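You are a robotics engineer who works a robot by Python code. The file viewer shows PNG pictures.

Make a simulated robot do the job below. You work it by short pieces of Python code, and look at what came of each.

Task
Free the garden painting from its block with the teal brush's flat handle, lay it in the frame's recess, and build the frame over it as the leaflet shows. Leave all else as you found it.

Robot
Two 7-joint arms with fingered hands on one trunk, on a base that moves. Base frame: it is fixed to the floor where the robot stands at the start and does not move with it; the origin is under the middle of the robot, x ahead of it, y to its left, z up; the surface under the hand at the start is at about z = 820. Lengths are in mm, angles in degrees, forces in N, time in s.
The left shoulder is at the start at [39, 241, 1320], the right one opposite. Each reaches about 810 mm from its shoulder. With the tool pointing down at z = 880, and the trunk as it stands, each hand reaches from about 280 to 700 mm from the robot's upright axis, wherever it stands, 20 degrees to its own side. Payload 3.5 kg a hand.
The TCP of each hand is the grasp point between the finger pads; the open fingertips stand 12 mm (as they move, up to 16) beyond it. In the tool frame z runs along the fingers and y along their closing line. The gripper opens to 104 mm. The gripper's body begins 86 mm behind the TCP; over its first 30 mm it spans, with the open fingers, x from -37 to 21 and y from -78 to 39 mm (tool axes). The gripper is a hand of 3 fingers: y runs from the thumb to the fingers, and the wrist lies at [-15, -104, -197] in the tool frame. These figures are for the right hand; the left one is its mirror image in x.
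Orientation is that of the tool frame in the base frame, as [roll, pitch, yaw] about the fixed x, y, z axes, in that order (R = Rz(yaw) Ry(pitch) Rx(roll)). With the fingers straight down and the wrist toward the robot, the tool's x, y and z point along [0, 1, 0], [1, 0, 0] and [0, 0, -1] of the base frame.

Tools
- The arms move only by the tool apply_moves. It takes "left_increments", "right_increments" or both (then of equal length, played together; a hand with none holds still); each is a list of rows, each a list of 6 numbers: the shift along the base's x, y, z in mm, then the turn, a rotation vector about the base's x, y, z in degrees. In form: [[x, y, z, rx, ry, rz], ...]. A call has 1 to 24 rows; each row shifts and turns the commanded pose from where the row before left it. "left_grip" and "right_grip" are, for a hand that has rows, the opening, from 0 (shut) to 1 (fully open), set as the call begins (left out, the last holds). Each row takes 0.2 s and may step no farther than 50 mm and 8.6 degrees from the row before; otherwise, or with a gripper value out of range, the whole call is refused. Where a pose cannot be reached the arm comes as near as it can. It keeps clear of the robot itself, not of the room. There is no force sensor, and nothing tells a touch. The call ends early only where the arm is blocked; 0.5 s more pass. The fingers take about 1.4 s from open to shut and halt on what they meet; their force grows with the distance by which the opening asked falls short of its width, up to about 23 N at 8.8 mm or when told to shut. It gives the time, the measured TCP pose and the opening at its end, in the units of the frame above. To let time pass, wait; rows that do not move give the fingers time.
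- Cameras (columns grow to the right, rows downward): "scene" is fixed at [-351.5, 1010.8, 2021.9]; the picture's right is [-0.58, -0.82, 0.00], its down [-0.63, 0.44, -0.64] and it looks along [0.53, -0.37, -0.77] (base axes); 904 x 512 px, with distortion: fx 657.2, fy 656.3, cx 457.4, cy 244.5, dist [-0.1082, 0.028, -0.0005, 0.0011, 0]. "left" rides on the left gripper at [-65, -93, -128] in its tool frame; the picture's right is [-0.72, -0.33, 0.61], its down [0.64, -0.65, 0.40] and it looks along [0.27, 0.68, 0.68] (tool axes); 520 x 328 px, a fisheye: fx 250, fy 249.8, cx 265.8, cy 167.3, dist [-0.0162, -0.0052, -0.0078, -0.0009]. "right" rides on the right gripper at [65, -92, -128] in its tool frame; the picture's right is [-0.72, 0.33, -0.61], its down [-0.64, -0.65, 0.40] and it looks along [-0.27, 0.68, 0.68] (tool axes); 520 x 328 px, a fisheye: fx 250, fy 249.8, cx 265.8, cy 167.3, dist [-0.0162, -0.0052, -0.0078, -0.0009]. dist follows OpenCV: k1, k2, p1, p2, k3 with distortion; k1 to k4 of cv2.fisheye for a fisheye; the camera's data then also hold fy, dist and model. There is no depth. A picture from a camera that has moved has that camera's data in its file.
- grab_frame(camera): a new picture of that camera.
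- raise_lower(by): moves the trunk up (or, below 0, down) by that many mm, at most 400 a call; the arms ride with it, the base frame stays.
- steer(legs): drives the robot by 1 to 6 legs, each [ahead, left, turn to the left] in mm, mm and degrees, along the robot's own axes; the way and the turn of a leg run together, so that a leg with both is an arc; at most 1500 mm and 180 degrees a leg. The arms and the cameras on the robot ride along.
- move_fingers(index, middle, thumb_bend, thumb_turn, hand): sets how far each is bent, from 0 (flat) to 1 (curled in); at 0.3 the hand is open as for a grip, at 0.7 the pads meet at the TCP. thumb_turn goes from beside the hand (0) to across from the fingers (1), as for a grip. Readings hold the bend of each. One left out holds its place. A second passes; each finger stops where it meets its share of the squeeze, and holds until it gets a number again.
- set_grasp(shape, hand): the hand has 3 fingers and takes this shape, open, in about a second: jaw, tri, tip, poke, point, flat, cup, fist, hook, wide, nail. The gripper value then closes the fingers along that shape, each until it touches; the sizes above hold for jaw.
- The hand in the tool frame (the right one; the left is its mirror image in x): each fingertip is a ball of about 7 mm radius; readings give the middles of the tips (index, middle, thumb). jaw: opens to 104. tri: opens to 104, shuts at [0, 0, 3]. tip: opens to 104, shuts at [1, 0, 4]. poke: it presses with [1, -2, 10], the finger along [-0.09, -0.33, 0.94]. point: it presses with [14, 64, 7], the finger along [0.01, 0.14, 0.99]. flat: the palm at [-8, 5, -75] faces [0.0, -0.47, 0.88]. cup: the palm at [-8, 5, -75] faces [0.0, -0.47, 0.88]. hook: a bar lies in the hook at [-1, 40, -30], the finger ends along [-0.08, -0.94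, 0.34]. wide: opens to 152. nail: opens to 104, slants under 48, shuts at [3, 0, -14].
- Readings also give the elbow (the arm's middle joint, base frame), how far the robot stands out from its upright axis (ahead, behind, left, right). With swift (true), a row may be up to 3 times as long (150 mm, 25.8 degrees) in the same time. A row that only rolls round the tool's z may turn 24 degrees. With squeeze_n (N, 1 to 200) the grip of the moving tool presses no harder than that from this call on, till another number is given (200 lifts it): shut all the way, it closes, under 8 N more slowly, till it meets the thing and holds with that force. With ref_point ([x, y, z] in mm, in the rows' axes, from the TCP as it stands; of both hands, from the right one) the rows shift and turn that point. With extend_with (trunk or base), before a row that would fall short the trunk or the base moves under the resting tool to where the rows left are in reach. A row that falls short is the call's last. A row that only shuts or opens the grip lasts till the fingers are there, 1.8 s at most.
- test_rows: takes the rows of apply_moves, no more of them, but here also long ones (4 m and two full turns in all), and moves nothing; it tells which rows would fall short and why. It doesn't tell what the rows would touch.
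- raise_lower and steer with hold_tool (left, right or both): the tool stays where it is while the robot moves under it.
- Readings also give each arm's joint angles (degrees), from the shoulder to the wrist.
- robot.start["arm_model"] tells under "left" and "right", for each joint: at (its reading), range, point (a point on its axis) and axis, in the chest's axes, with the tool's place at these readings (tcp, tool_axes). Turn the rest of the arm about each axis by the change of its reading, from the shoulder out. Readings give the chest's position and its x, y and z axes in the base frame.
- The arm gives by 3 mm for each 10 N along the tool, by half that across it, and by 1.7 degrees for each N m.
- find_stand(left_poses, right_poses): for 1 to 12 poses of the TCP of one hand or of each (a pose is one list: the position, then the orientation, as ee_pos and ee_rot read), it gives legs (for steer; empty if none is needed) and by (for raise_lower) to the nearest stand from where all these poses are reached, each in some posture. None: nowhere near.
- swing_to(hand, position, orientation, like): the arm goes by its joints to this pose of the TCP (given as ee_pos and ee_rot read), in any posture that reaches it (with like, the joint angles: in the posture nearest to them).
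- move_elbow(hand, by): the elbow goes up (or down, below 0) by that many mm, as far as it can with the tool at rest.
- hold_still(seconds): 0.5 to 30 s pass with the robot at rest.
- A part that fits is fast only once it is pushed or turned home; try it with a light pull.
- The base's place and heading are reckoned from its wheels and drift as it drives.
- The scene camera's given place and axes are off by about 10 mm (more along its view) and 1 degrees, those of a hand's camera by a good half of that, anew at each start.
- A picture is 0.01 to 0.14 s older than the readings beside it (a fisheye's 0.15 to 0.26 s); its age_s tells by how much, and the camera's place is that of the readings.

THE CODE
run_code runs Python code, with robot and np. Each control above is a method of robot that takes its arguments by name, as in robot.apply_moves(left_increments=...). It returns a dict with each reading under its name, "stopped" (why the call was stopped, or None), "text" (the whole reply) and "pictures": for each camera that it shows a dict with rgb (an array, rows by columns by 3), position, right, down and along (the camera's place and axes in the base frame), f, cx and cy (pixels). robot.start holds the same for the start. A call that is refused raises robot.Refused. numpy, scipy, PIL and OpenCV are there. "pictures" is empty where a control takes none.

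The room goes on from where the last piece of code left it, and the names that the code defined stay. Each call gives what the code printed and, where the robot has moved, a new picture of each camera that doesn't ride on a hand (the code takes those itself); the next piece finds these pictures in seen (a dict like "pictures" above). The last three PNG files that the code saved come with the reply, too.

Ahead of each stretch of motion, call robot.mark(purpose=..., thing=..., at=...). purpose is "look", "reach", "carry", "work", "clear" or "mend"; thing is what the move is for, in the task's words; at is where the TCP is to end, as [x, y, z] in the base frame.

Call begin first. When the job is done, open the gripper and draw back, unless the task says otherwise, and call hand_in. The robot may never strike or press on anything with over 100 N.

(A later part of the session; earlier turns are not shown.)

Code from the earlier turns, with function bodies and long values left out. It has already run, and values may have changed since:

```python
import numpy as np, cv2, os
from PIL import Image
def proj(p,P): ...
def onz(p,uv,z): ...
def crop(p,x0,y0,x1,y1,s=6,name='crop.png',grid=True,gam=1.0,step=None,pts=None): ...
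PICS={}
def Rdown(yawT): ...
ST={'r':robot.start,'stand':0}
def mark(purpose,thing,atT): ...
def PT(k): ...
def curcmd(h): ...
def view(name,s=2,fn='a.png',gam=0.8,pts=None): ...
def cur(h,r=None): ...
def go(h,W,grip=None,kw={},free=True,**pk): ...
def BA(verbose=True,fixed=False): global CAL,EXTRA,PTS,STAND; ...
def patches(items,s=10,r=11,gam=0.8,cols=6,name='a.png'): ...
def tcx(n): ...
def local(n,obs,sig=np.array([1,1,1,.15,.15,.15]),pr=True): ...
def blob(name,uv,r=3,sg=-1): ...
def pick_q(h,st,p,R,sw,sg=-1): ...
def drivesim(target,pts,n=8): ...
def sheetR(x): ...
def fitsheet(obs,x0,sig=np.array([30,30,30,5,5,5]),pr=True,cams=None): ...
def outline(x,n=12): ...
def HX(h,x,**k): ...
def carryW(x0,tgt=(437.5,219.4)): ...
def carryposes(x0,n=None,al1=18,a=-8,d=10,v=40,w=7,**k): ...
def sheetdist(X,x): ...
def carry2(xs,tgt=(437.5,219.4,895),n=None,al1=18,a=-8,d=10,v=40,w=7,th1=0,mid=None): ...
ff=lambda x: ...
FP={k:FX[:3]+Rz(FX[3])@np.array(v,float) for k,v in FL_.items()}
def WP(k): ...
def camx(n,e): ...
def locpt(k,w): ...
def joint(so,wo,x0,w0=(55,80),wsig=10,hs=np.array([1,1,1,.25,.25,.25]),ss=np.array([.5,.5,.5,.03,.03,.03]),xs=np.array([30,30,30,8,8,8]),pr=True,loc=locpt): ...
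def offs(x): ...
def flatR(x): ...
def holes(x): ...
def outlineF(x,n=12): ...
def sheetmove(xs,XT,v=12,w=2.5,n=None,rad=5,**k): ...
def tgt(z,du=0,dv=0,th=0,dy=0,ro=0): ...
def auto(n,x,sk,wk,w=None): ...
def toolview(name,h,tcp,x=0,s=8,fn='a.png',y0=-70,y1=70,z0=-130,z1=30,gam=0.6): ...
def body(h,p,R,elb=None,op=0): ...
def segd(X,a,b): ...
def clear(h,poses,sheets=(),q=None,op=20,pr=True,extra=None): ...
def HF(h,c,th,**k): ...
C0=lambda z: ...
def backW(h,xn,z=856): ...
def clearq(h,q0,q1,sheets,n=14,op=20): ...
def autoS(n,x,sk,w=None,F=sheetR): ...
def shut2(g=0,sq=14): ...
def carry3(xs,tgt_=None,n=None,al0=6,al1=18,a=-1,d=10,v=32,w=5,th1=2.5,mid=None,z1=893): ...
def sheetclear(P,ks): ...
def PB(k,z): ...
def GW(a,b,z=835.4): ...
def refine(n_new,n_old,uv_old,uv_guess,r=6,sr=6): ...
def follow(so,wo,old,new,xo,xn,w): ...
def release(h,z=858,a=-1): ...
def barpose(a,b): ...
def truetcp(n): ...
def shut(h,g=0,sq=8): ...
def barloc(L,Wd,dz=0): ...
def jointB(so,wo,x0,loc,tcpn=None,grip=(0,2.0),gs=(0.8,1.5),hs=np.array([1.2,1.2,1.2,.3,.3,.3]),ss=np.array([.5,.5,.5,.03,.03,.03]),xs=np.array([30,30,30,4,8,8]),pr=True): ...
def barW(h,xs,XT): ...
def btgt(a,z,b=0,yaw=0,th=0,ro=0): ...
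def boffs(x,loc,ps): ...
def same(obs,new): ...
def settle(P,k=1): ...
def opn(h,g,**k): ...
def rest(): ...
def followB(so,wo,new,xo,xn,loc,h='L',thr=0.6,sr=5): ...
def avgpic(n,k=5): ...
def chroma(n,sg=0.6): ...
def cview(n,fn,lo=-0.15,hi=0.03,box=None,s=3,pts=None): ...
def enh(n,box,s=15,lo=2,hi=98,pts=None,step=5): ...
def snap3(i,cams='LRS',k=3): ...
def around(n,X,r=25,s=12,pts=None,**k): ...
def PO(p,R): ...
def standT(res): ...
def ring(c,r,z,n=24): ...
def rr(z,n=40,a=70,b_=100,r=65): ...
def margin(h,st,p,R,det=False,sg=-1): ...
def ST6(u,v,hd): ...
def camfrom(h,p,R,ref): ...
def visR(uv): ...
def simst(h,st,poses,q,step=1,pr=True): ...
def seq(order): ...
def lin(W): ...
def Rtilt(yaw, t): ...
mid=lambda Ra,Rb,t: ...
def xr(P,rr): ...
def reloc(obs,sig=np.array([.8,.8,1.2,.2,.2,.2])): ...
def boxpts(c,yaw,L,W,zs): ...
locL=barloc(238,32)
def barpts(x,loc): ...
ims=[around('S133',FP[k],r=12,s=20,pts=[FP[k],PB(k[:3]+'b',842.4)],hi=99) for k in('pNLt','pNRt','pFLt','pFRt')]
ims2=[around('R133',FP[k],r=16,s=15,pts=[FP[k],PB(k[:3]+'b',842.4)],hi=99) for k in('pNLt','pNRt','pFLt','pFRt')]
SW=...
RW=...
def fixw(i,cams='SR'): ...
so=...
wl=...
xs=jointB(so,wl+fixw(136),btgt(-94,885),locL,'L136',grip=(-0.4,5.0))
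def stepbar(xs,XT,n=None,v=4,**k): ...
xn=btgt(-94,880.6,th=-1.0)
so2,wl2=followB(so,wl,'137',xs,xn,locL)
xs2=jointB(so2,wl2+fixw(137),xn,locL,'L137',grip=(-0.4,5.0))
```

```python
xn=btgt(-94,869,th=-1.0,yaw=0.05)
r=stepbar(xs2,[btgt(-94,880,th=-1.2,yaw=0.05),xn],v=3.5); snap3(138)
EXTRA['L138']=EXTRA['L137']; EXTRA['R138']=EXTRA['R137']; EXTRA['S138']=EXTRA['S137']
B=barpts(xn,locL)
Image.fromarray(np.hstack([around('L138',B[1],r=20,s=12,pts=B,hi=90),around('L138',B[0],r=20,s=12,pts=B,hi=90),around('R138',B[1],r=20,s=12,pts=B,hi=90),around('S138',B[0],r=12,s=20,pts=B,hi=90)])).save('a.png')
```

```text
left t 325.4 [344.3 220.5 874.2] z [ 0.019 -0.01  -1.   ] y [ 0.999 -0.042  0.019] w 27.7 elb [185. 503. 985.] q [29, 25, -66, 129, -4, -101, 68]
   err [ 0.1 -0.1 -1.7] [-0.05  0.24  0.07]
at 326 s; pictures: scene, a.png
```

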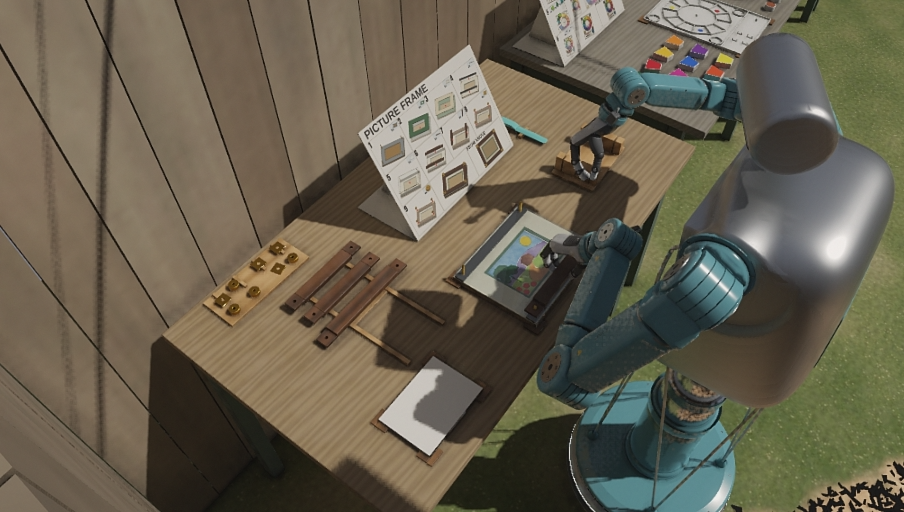

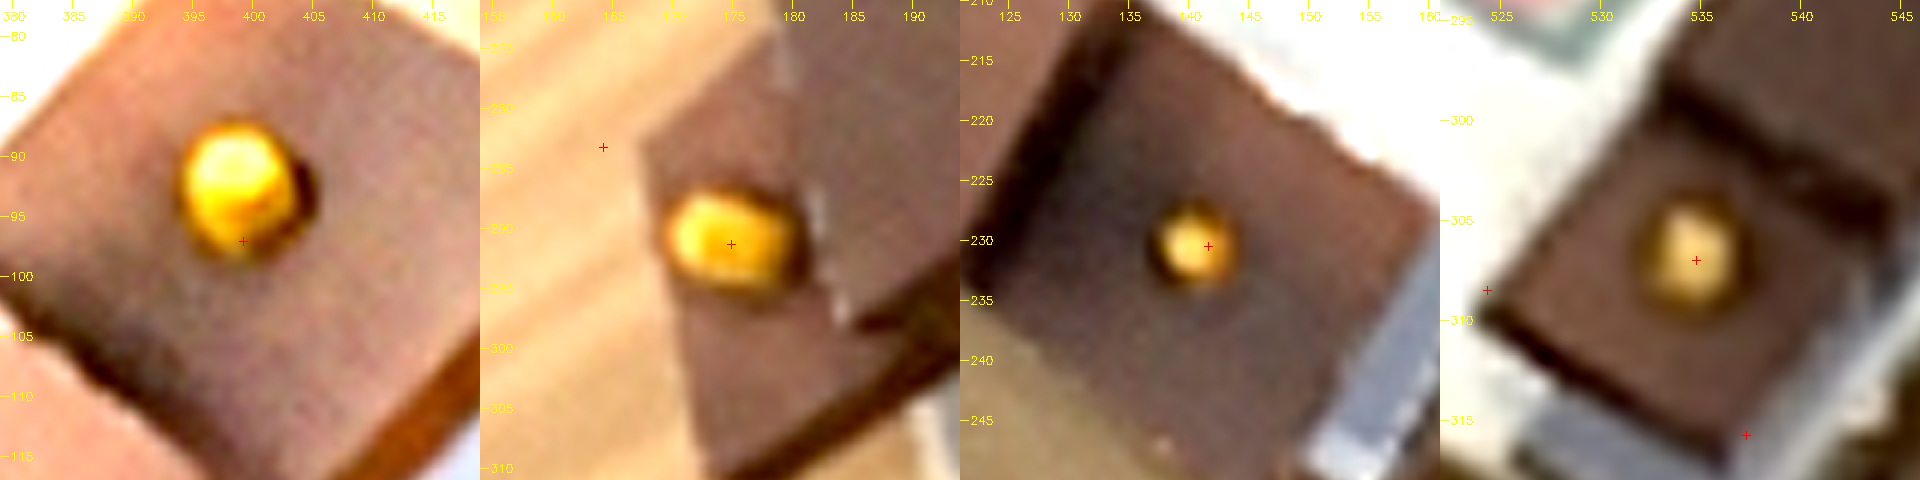

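```python
p,R=curcmd('left')
r=go('left',[(p+[0,0,-19.3],R)],free=False,v=8,vend=3)
mark('clear','long rail',p+[0,0,25])
r=opn('left',0.40); rest(); snap3(139,'LRS',k=2)
p,R=curcmd('left'); G4=np.array([667.9-2.0+0.8,522.0,840.2]); RG=Rdown(-1.8)
mark('reach','long rail',G4)
r=go('left',[(p+[0,0,48],R),(G4+[-25,-20,68],RG),(G4+[0,0,40],RG)],rad=25)
rest(); snap3(140,k=2)
it=[('L140',k,blob('L140',proj(tcx('L140'),PT(k))[0]+[0,0.7],r=6 if k=='h4R' else 4)) for k in('h4L','h4R','h5R','h6R')]
print([(k,np.round(uv,1).tolist()) for _,k,uv in it])
a=view('L140',s=3,fn='tmp.jpg',gam=0.7,pts=np.array([PT(k) for k in('h4L','h4R','h5R','h6R')])); b=view('R140',s=3,fn='tmp.jpg',gam=0.6); Image.fromarray(np.vstack([a,b])).save('b.png')
```

```text
left t 327.4 [344.1 221.4 854.7] z [ 0.019 -0.009 -1.   ] y [ 0.999 -0.042  0.019] w 27.7 elb [176. 509. 984.] q [28, 26, -67, 127, -5, -97, 69]
   err [-0.1  0.9 -1.8] [0.03 0.24 0.09]
left t 328.9 [343.9 221.2 854.4] z [ 0.019 -0.01  -1.   ] y [ 0.999 -0.041  0.019] w 42.6 elb [176. 509. 984.] q [28, 26, -67, 127, -5, -97, 70]
  tips [[-5.8, 28.2, 3.4], [10.7, 30.1, 4.1], [0.1, -27.7, 3.2]]
left t 333.1 [666.2 521.8 878.4] z [-0.002  0.001 -1.   ] y [ 0.999 -0.035 -0.002] w 41.8 elb [ 286.  542. 1104.] q [60, 33, -41, 48, 48, -51, 4]
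   err [-0.7 -0.3 -2.6] [ 0.05  0.17 -0.3 ]
[('h4L', [206.2, 292.2]), ('h4R', [404.7, 124.9]), ('h5R', [336.7, 104.0]), ('h6R', [305.0, 79.4])]
at 334 s; pictures: scene, b.png
```

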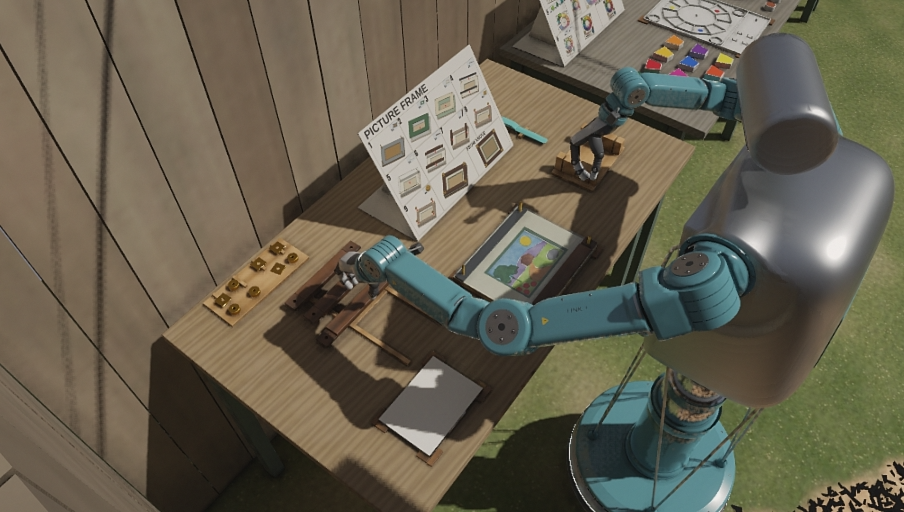

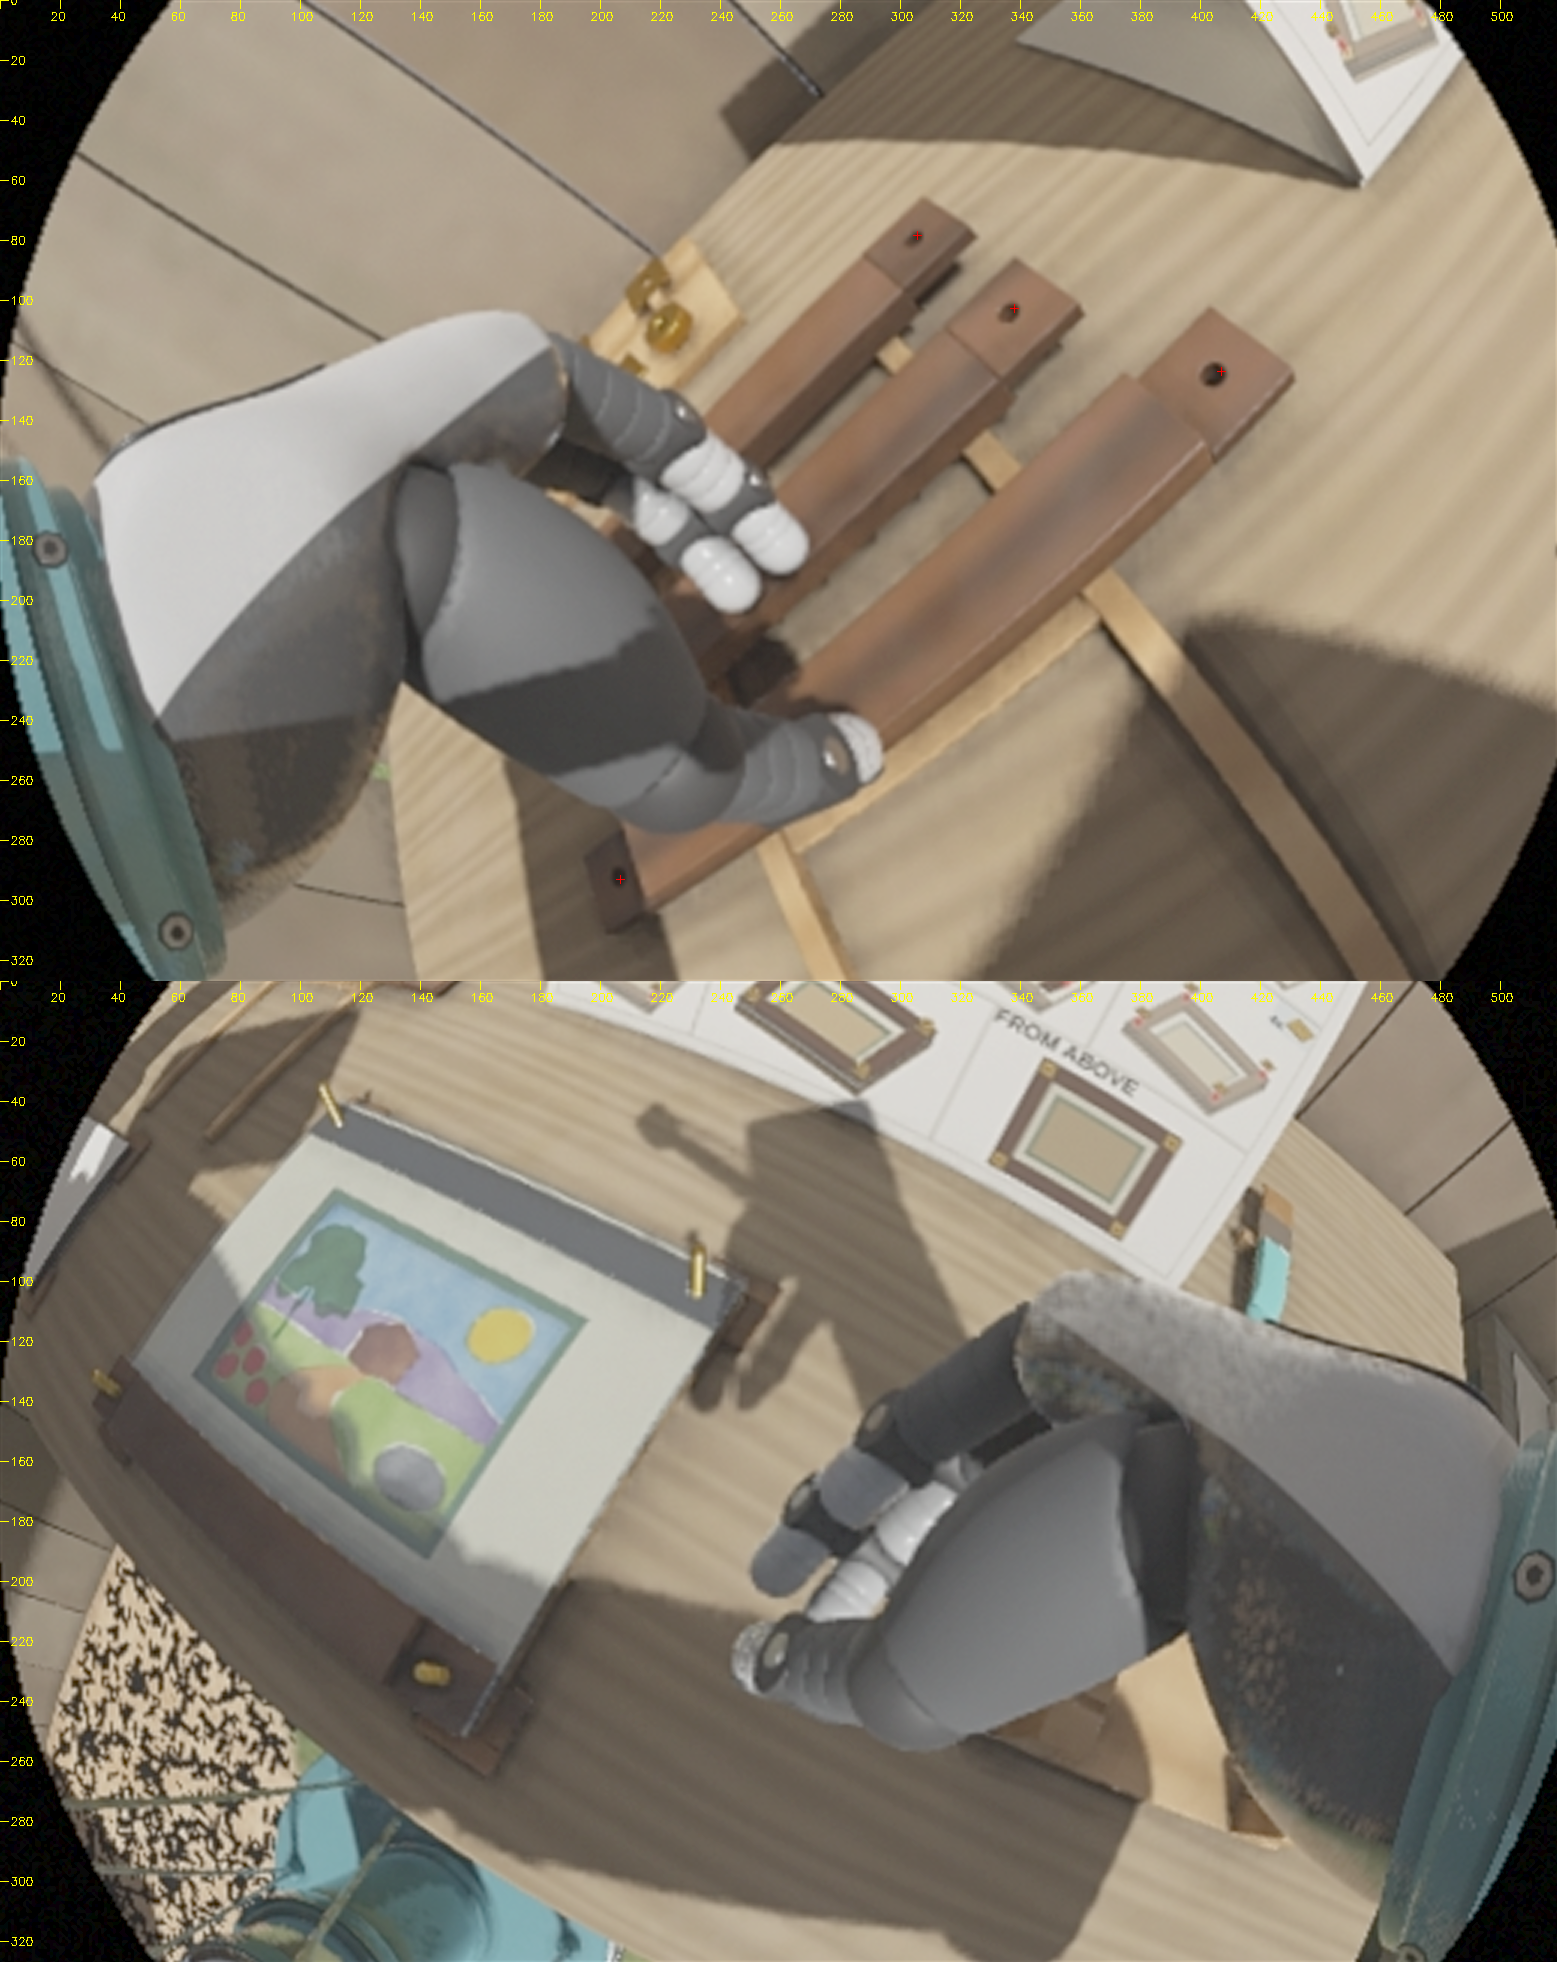

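```python
local('L140',[(k,uv) for _,k,uv in it]); tp,tR=truetcp('L140'); print('true',tp.round(1),'model',cur('left')[0].round(1),'cmd',curcmd('left')[0].round(1))
c=tcx('L140'); print([onz(c,uv,835.6).round(1) for _,k,uv in it[:2]])
a=enh('L140',(240,170,400,320),s=8,hi=99,step=10); Image.fromarray(a).save('a.png')
b=enh('S139',(310,265,450,375),s=9,hi=99,step=10); Image.fromarray(b).save('b.png')
```

```text
L140 extra [ 0.5  -0.43 -2.34  0.   -0.05  0.14] res 0.22
true [664.6 520.5 879.8] model [666.2 521.9 878.4] cmd [666.5 521.9 879.3]
[array([[667.2, 641.1, 835.6]]), array([[668.8, 402.4, 835.6]])]
at 334 s; pictures: a.png, b.png
```

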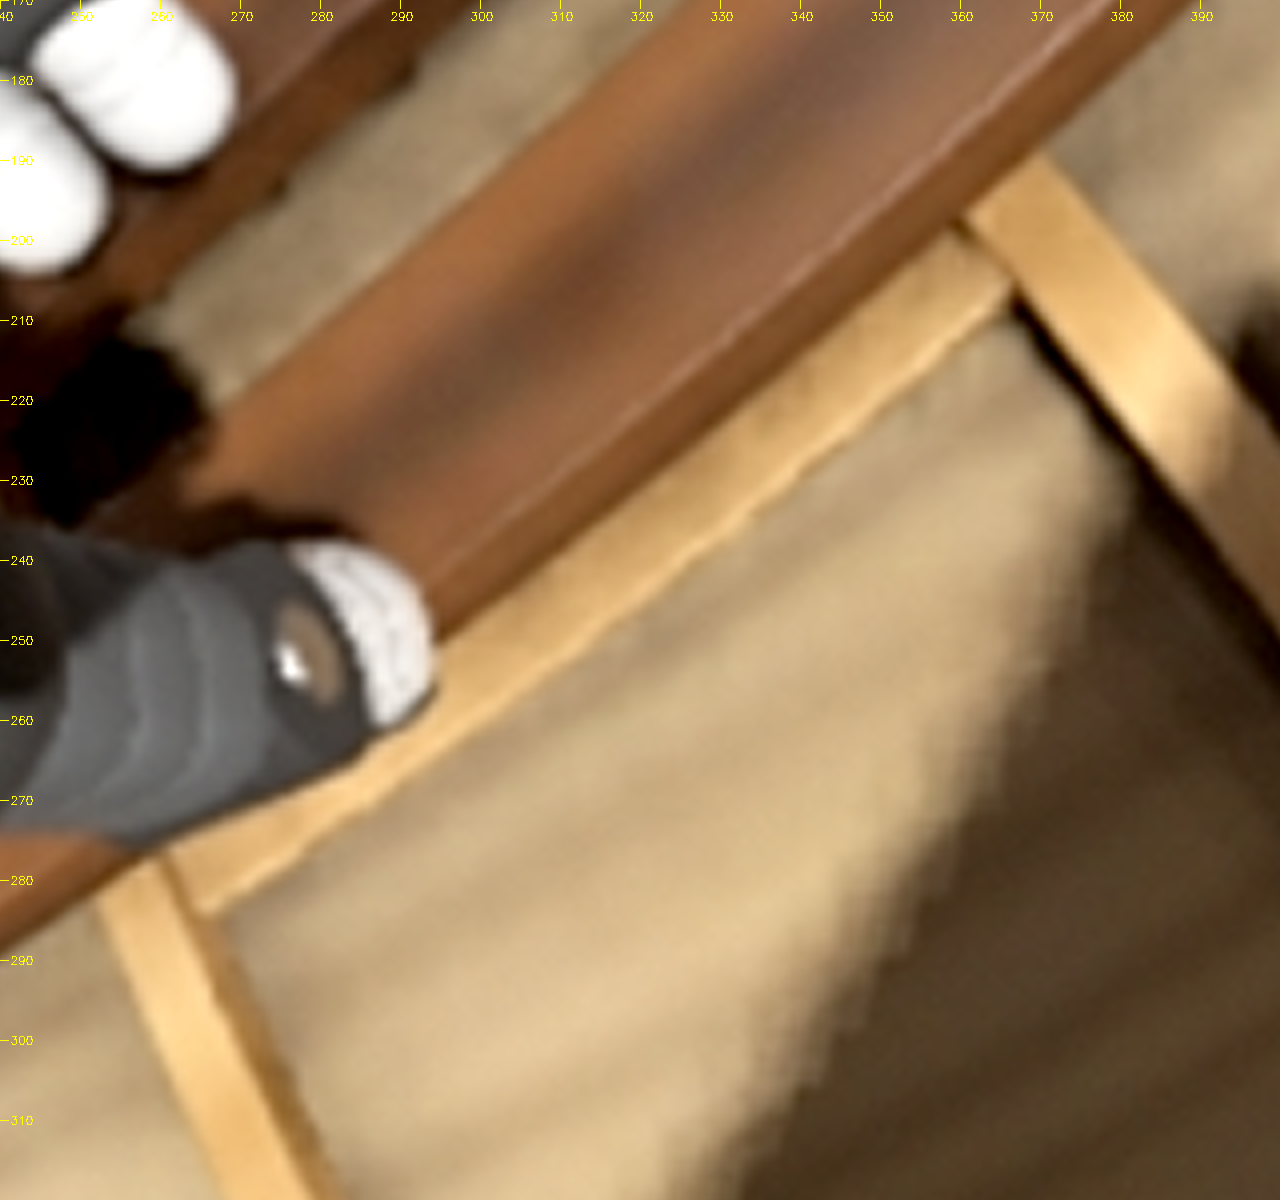

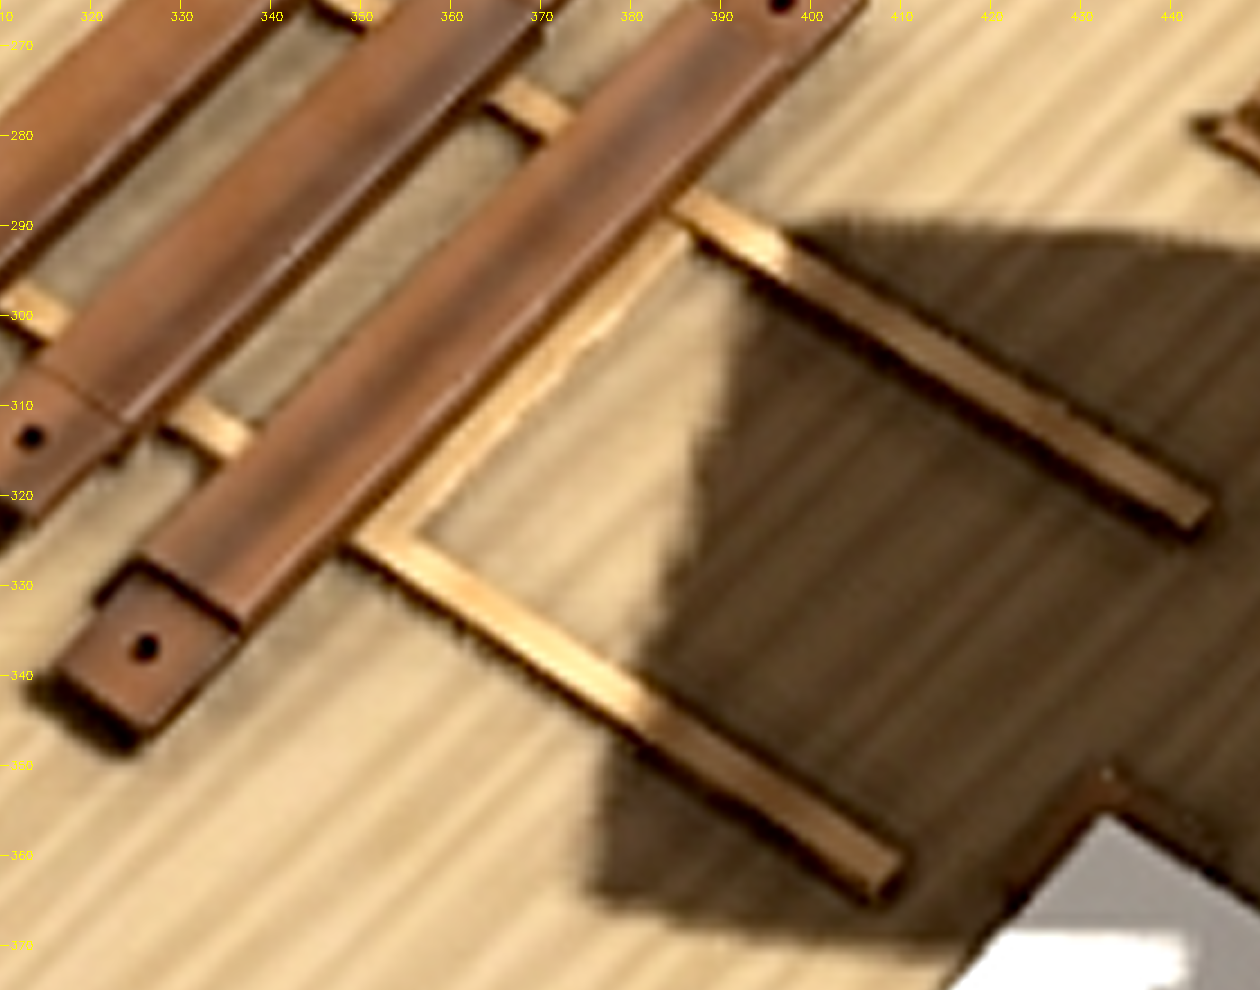

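```python
G4=np.array([668.3,523.5,840.2]); RG=Rdown(-2.0)
r=go('left',[(G4+[0,0,20],RG),(G4,RG)],v=20,vend=6,rad=5)
e=cur('left',r)[0]-G4; print(e.round(1))
if e[2]<1.5:
    r=shut('left',0,7); rest(); snap3(141,'L',k=2)
    it=[('L141',k,blob('L141',proj(tcx('L141'),PT(k))[0]+[0,0.7],r=7 if k=='h4R' else 4)) for k in('h4L','h4R','h5R','h6R')]
    print([(k,np.round(uv,1).tolist()) for _,k,uv in it])
    EXTRA['L141']=EXTRA['L140']; tp,tR=truetcp('L141'); print('true',tp.round(1),'model',cur('left')[0].round(1),ST['r']['left_fingertips'])
    c=tcx('L141'); print([onz(c,uv,z).round(1) for (_,k,uv),z in zip(it,(835.6,835.6,PT('h5R')[2],PT('h6R')[2]))],PT('h5R').round(1),PT('h6R').round(1))
    view('L141',s=3,fn='a.png',gam=0.7,pts=np.array([PT(k) for k in('h4L','h4R','h5R','h6R')]))
```

```text
left t 335.3 [668.9 523.5 841.6] z [ 0.007  0.001 -1.   ] y [ 0.999 -0.035  0.007] w 42.2 elb [ 286.  526. 1097.] q [59, 29, -41, 39, 49, -44, -1]
   err [0.9 0.  2.2] [ 0.08 -0.57  0.02]
[0.9 0.  2.2]
at 335 s; pictures: scene
```

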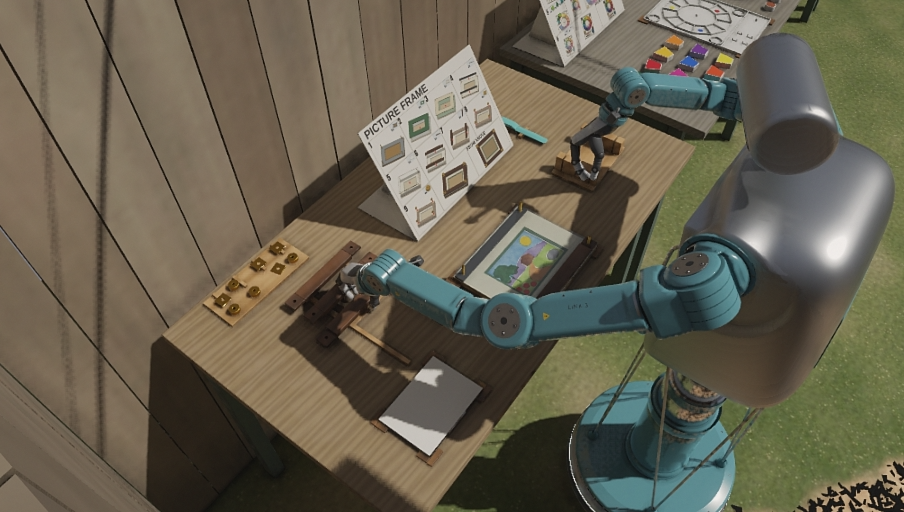

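```python
print(r['left_fingertips']); r=rest(); print(r['left_fingertips'],cur('left',r)[0].round(1)); snap3(141,'L',k=2)
it=[('L141',k,blob('L141',proj(tcx('L141'),PT(k))[0]+[0,0.7],r=7 if k=='h4R' else 4)) for k in('h4L','h4R','h5R','h6R')]
print([(k,np.round(uv,1).tolist()) for _,k,uv in it])
local('L141',[(k,uv) for _,k,uv in it]); tp,tR=truetcp('L141'); print('true',tp.round(1),'model',cur('left')[0].round(1))
tips=tp+np.array(ST['r']['left_fingertips'])@tR.T; print(tips.round(1))
P=np.vstack([boxpts((729.2,521.5),0.3,206,32,[841.6,829.8]),boxpts((668,521.8),0.38,206,32,[841.6,829.8])])
crop(PICS['L141'],190,110,330,280,s=8,name='a.png',gam=0.6,pts=proj(tcx('L141'),np.vstack([P,tips])));
```

```text
[[-5.8, 28.2, 3.4], [11.0, 27.4, 3.7], [0.1, -27.7, 3.2]]
[[-5.8, 28.2, 3.4], [12.4, 26.5, 4.3], [0.1, -27.7, 3.2]] [669.4 522.9 841.8]
[('h4L', [177.6, 290.8]), ('h4R', [398.6, 96.0]), ('h5R', [320.8, 78.2]), ('h6R', [288.7, 57.5])]
L141 extra [ 0.14 -0.05 -2.72 -0.06  0.    0.16] res 0.25
true [667.2 522.2 843.1] model [669.  523.2 841.3]
[[695.2 515.4 840. ]
 [694.1 533.7 839. ]
 [639.5 523.2 839.6]]
at 336 s; pictures: scene, a.png
```

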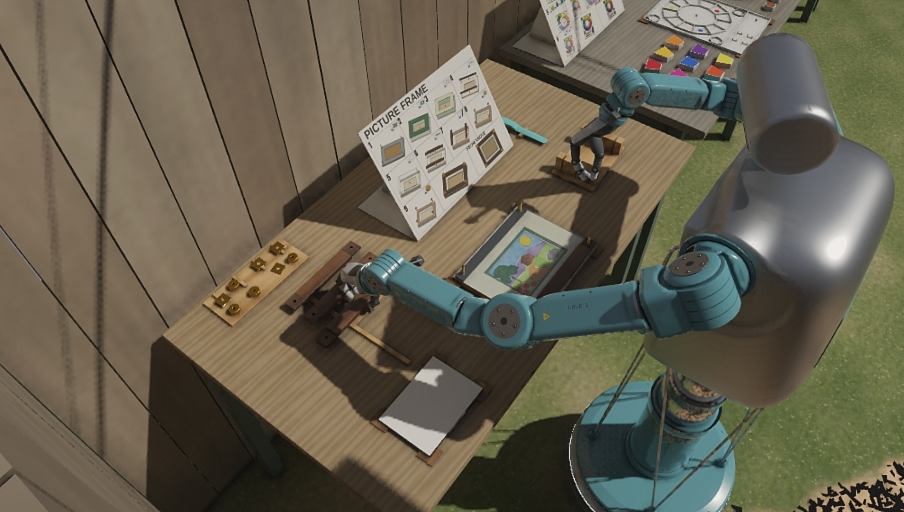

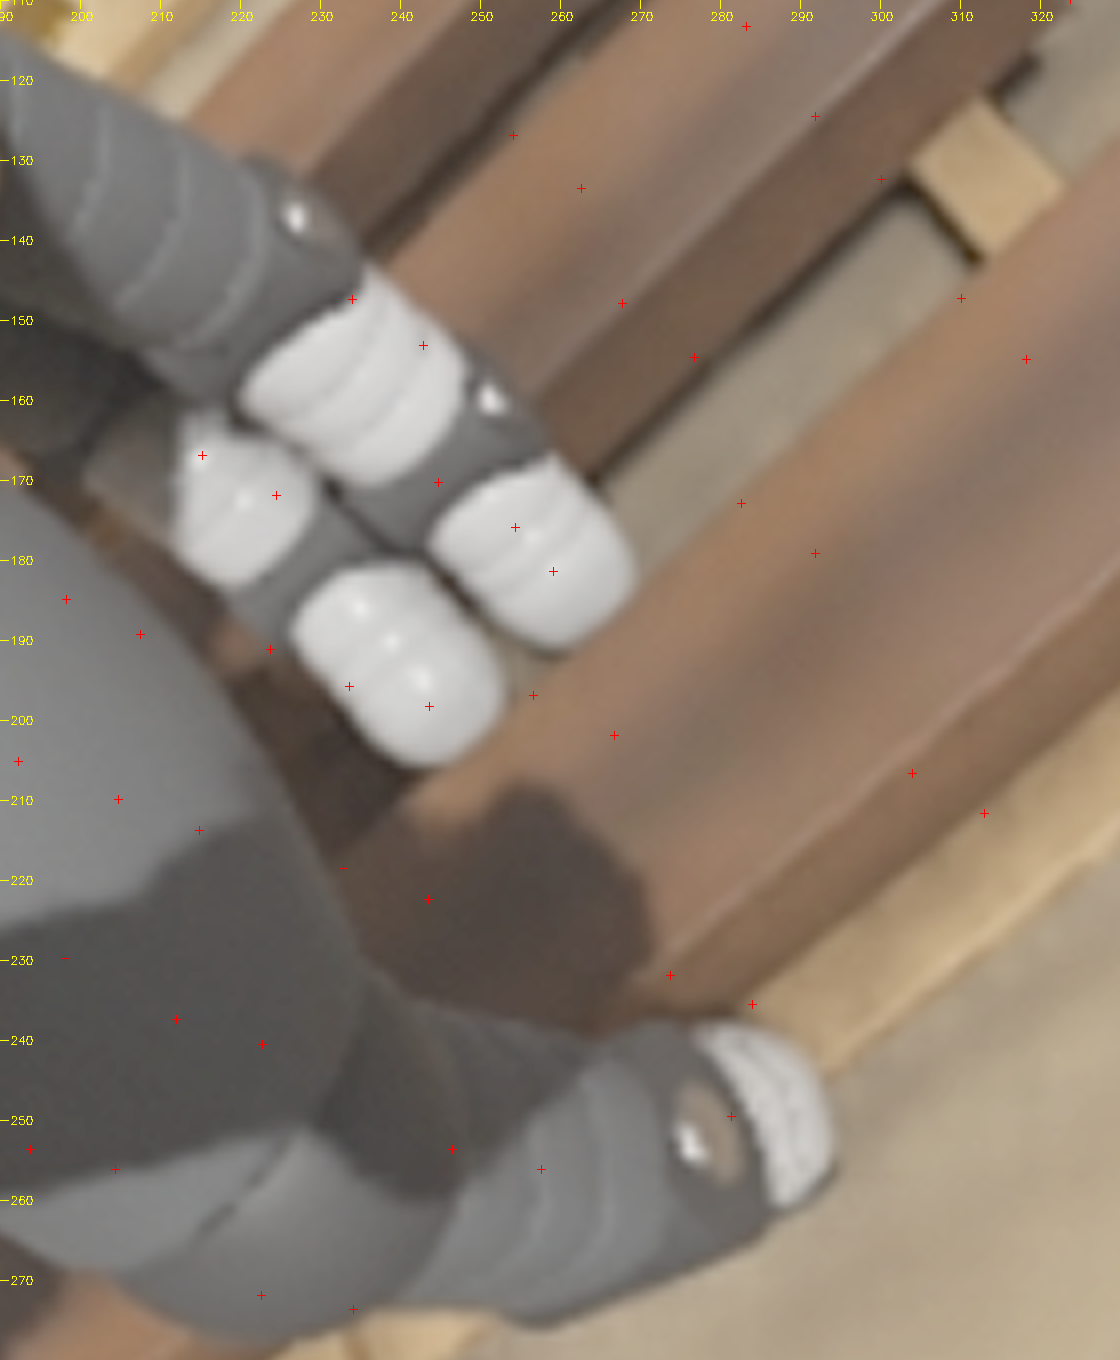

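```python
r=shut('left',0,7); print('err',(cur('left',r)[0]-G4).round(1)); rest(); snap3(142,'L',k=2)
it=[('L142',k,blob('L142',proj(tcx('L142'),PT(k))[0]+[0,0.7],r=7 if k=='h4R' else 4)) for k in('h4L','h4R','h5R','h6R')]
print([(k,np.round(uv,1).tolist()) for _,k,uv in it])
EXTRA['L142']=EXTRA['L141']; tp,tR=truetcp('L142'); print('true',tp.round(1),'model',cur('left')[0].round(1),ST['r']['left_fingertips'])
c=tcx('L142'); HH=[onz(c,uv,z)[0] for (_,k,uv),z in zip(it,(835.6,835.6,PT('h5R')[2],PT('h6R')[2]))]; print(np.round(HH,1),PT('h5R').round(1),PT('h6R').round(1))
view('L142',s=3,fn='a.png',gam=0.7,pts=np.array([PT(k) for k in('h4L','h4R','h5R','h6R')]));
```

```text
left t 337.1 [667.8 523.9 838.9] z [ 0.001  0.    -1.   ] y [ 0.999 -0.035  0.001] w 28.2 elb [ 289.  526. 1093.] q [59, 29, -41, 38, 49, -44, -1]
  tips [[-6.7, 20.6, 3.8], [11.0, 21.1, 3.5], [0.1, -21.6, 2.6]]
err [-0.5  0.4 -1.3]
[('h4L', [175.0, 292.4]), ('h4R', [397.5, 92.3]), ('h5R', [319.2, 74.2]), ('h6R', [286.7, 54.1])]
true [666.1 522.9 840.7] model [667.9 523.9 838.9] [[-6.7, 20.6, 3.8], [11.3, 20.5, 4.3], [0.1, -21.6, 2.6]]
[[664.6 643.  835.6]
 [668.8 402.2 835.6]
 [729.1 427.2 842.7]
 [787.4 428.  842.8]] [728.8 427.8 842.7] [786.7 428.4 842.8]
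at 338 s; pictures: scene, a.png
```

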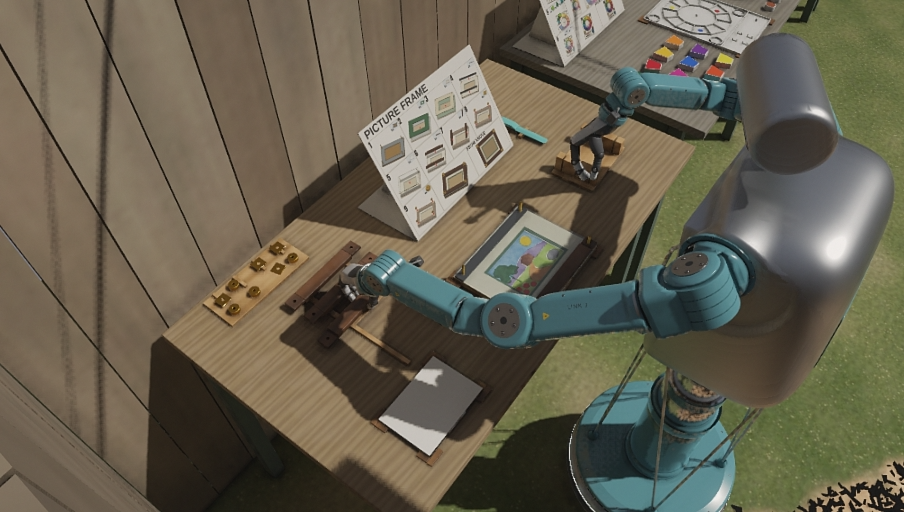

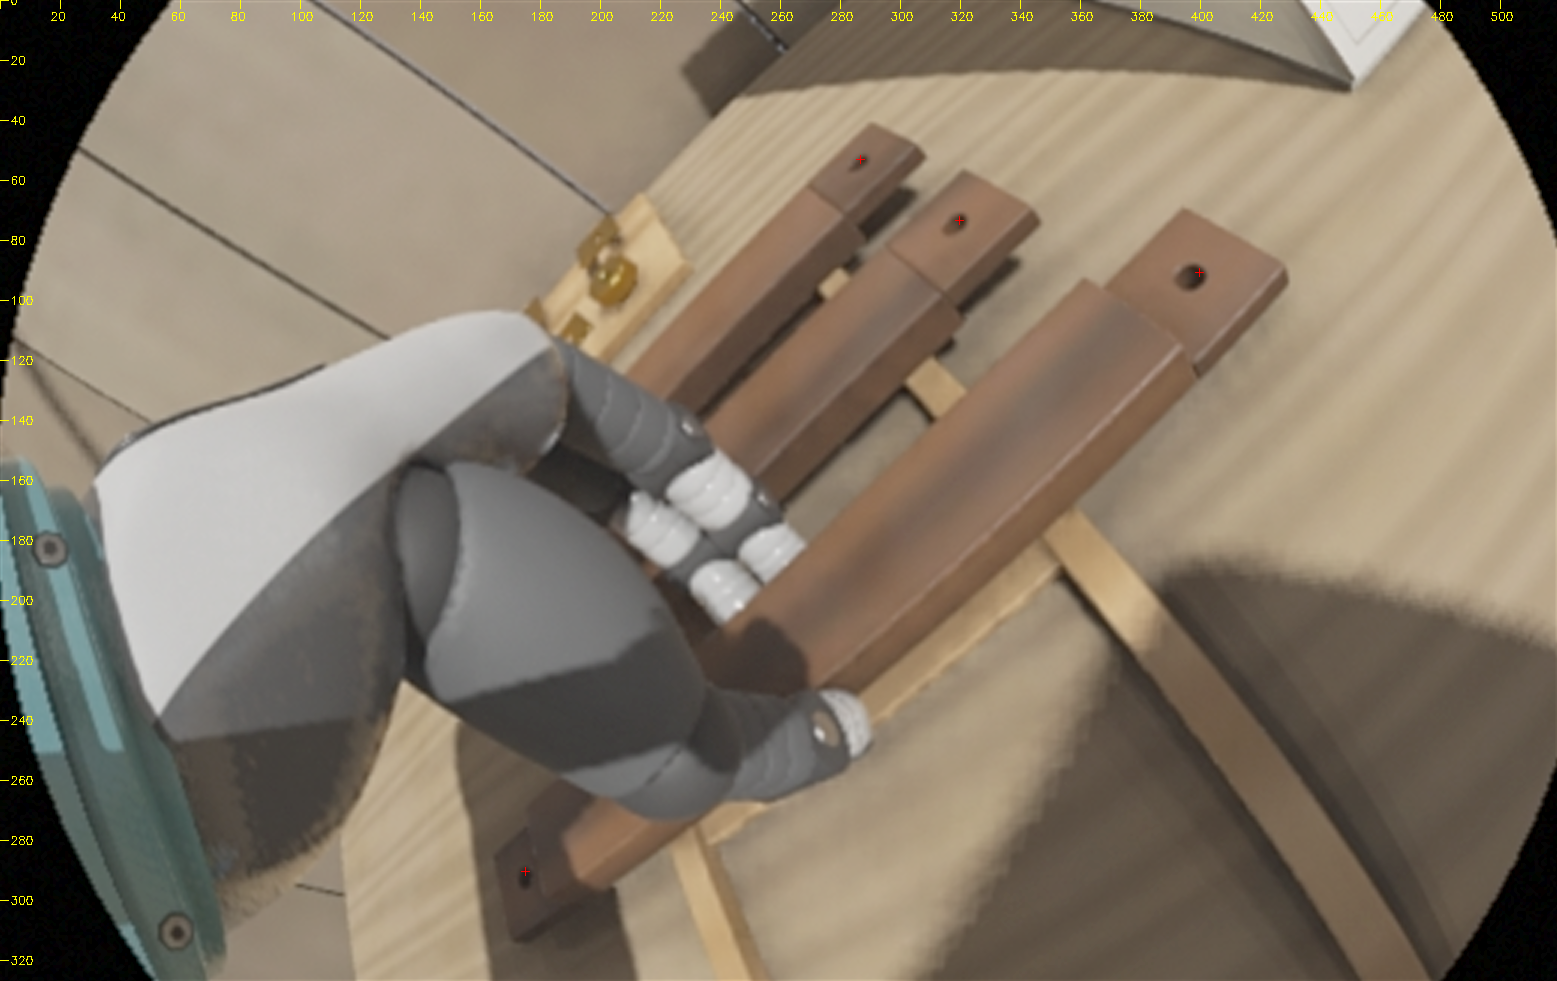

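```python
xb=np.array([666.7,522.3,835.6,0,1.0,0])
XT=[xb+[-3,0,62,0,0,0],btgt(94,900,b=25),btgt(94,885)+[-1.2,-0.6,0,0,0,0]]
W=barW('left',xb,XT); print([w[0].round(1) for w in W])
mark('carry','long rail',W[-1][0]-[0,0,36])
r=go('left',W,grip=0,free=False,kw=dict(squeeze_n=10),rad=30,vend=8); print(r['left_fingertips'])
rest(); snap3(143)
x=btgt(94,884); EXTRA['R143']=EXTRA['R137']; EXTRA['S143']=EXTRA['S137']
B=barpts(x,locL)
a=enh('L143',(375,62,455,142),s=12,hi=97); b=enh('L143',(155,255,235,327),s=12,hi=90); b=np.vstack([b,np.zeros((a.shape[0]-b.shape[0],b.shape[1],3),'u1')])
Image.fromarray(np.hstack([a,b])).save('a.png')
Image.fromarray(np.vstack([np.hstack([around('R143',B[1],r=24,s=15,pts=B,hi=95),around('R143',B[0],r=18,s=20,pts=B,hi=95)]),np.hstack([around('S143',B[1],r=18,s=20,pts=B,hi=95),around('S143',B[0],r=18,s=20,pts=B,hi=95)])])).save('b.png')
view('L143',s=3,fn='c.png',gam=0.7,pts=np.vstack([B,[FP[k] for k in('cwTL','cwTR','cwBL','cwBR','pNRt')]]));
```

```text
[array([665.5, 523.5, 902.7]), array([533.4, 245.3, 905.1]), array([532.1, 219.7, 890.1])]
left t 340.8 [531.3 220.2 889.4] z [ 0.     0.002 -1.   ] y [ 0.998 -0.055 -0.   ] w 27.3 elb [ 270.  465. 1037.] q [48, 18, -55, 94, 15, -82, 54]
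   err [-0.9  0.5 -0.7] [ 0.11  0.14 -0.06]
[[-6.6, 20.8, 4.3], [11.3, 20.5, 4.3], [0.6, -21.6, 3.1]]
at 341 s; pictures: scene, a.png, b.png, c.png
```

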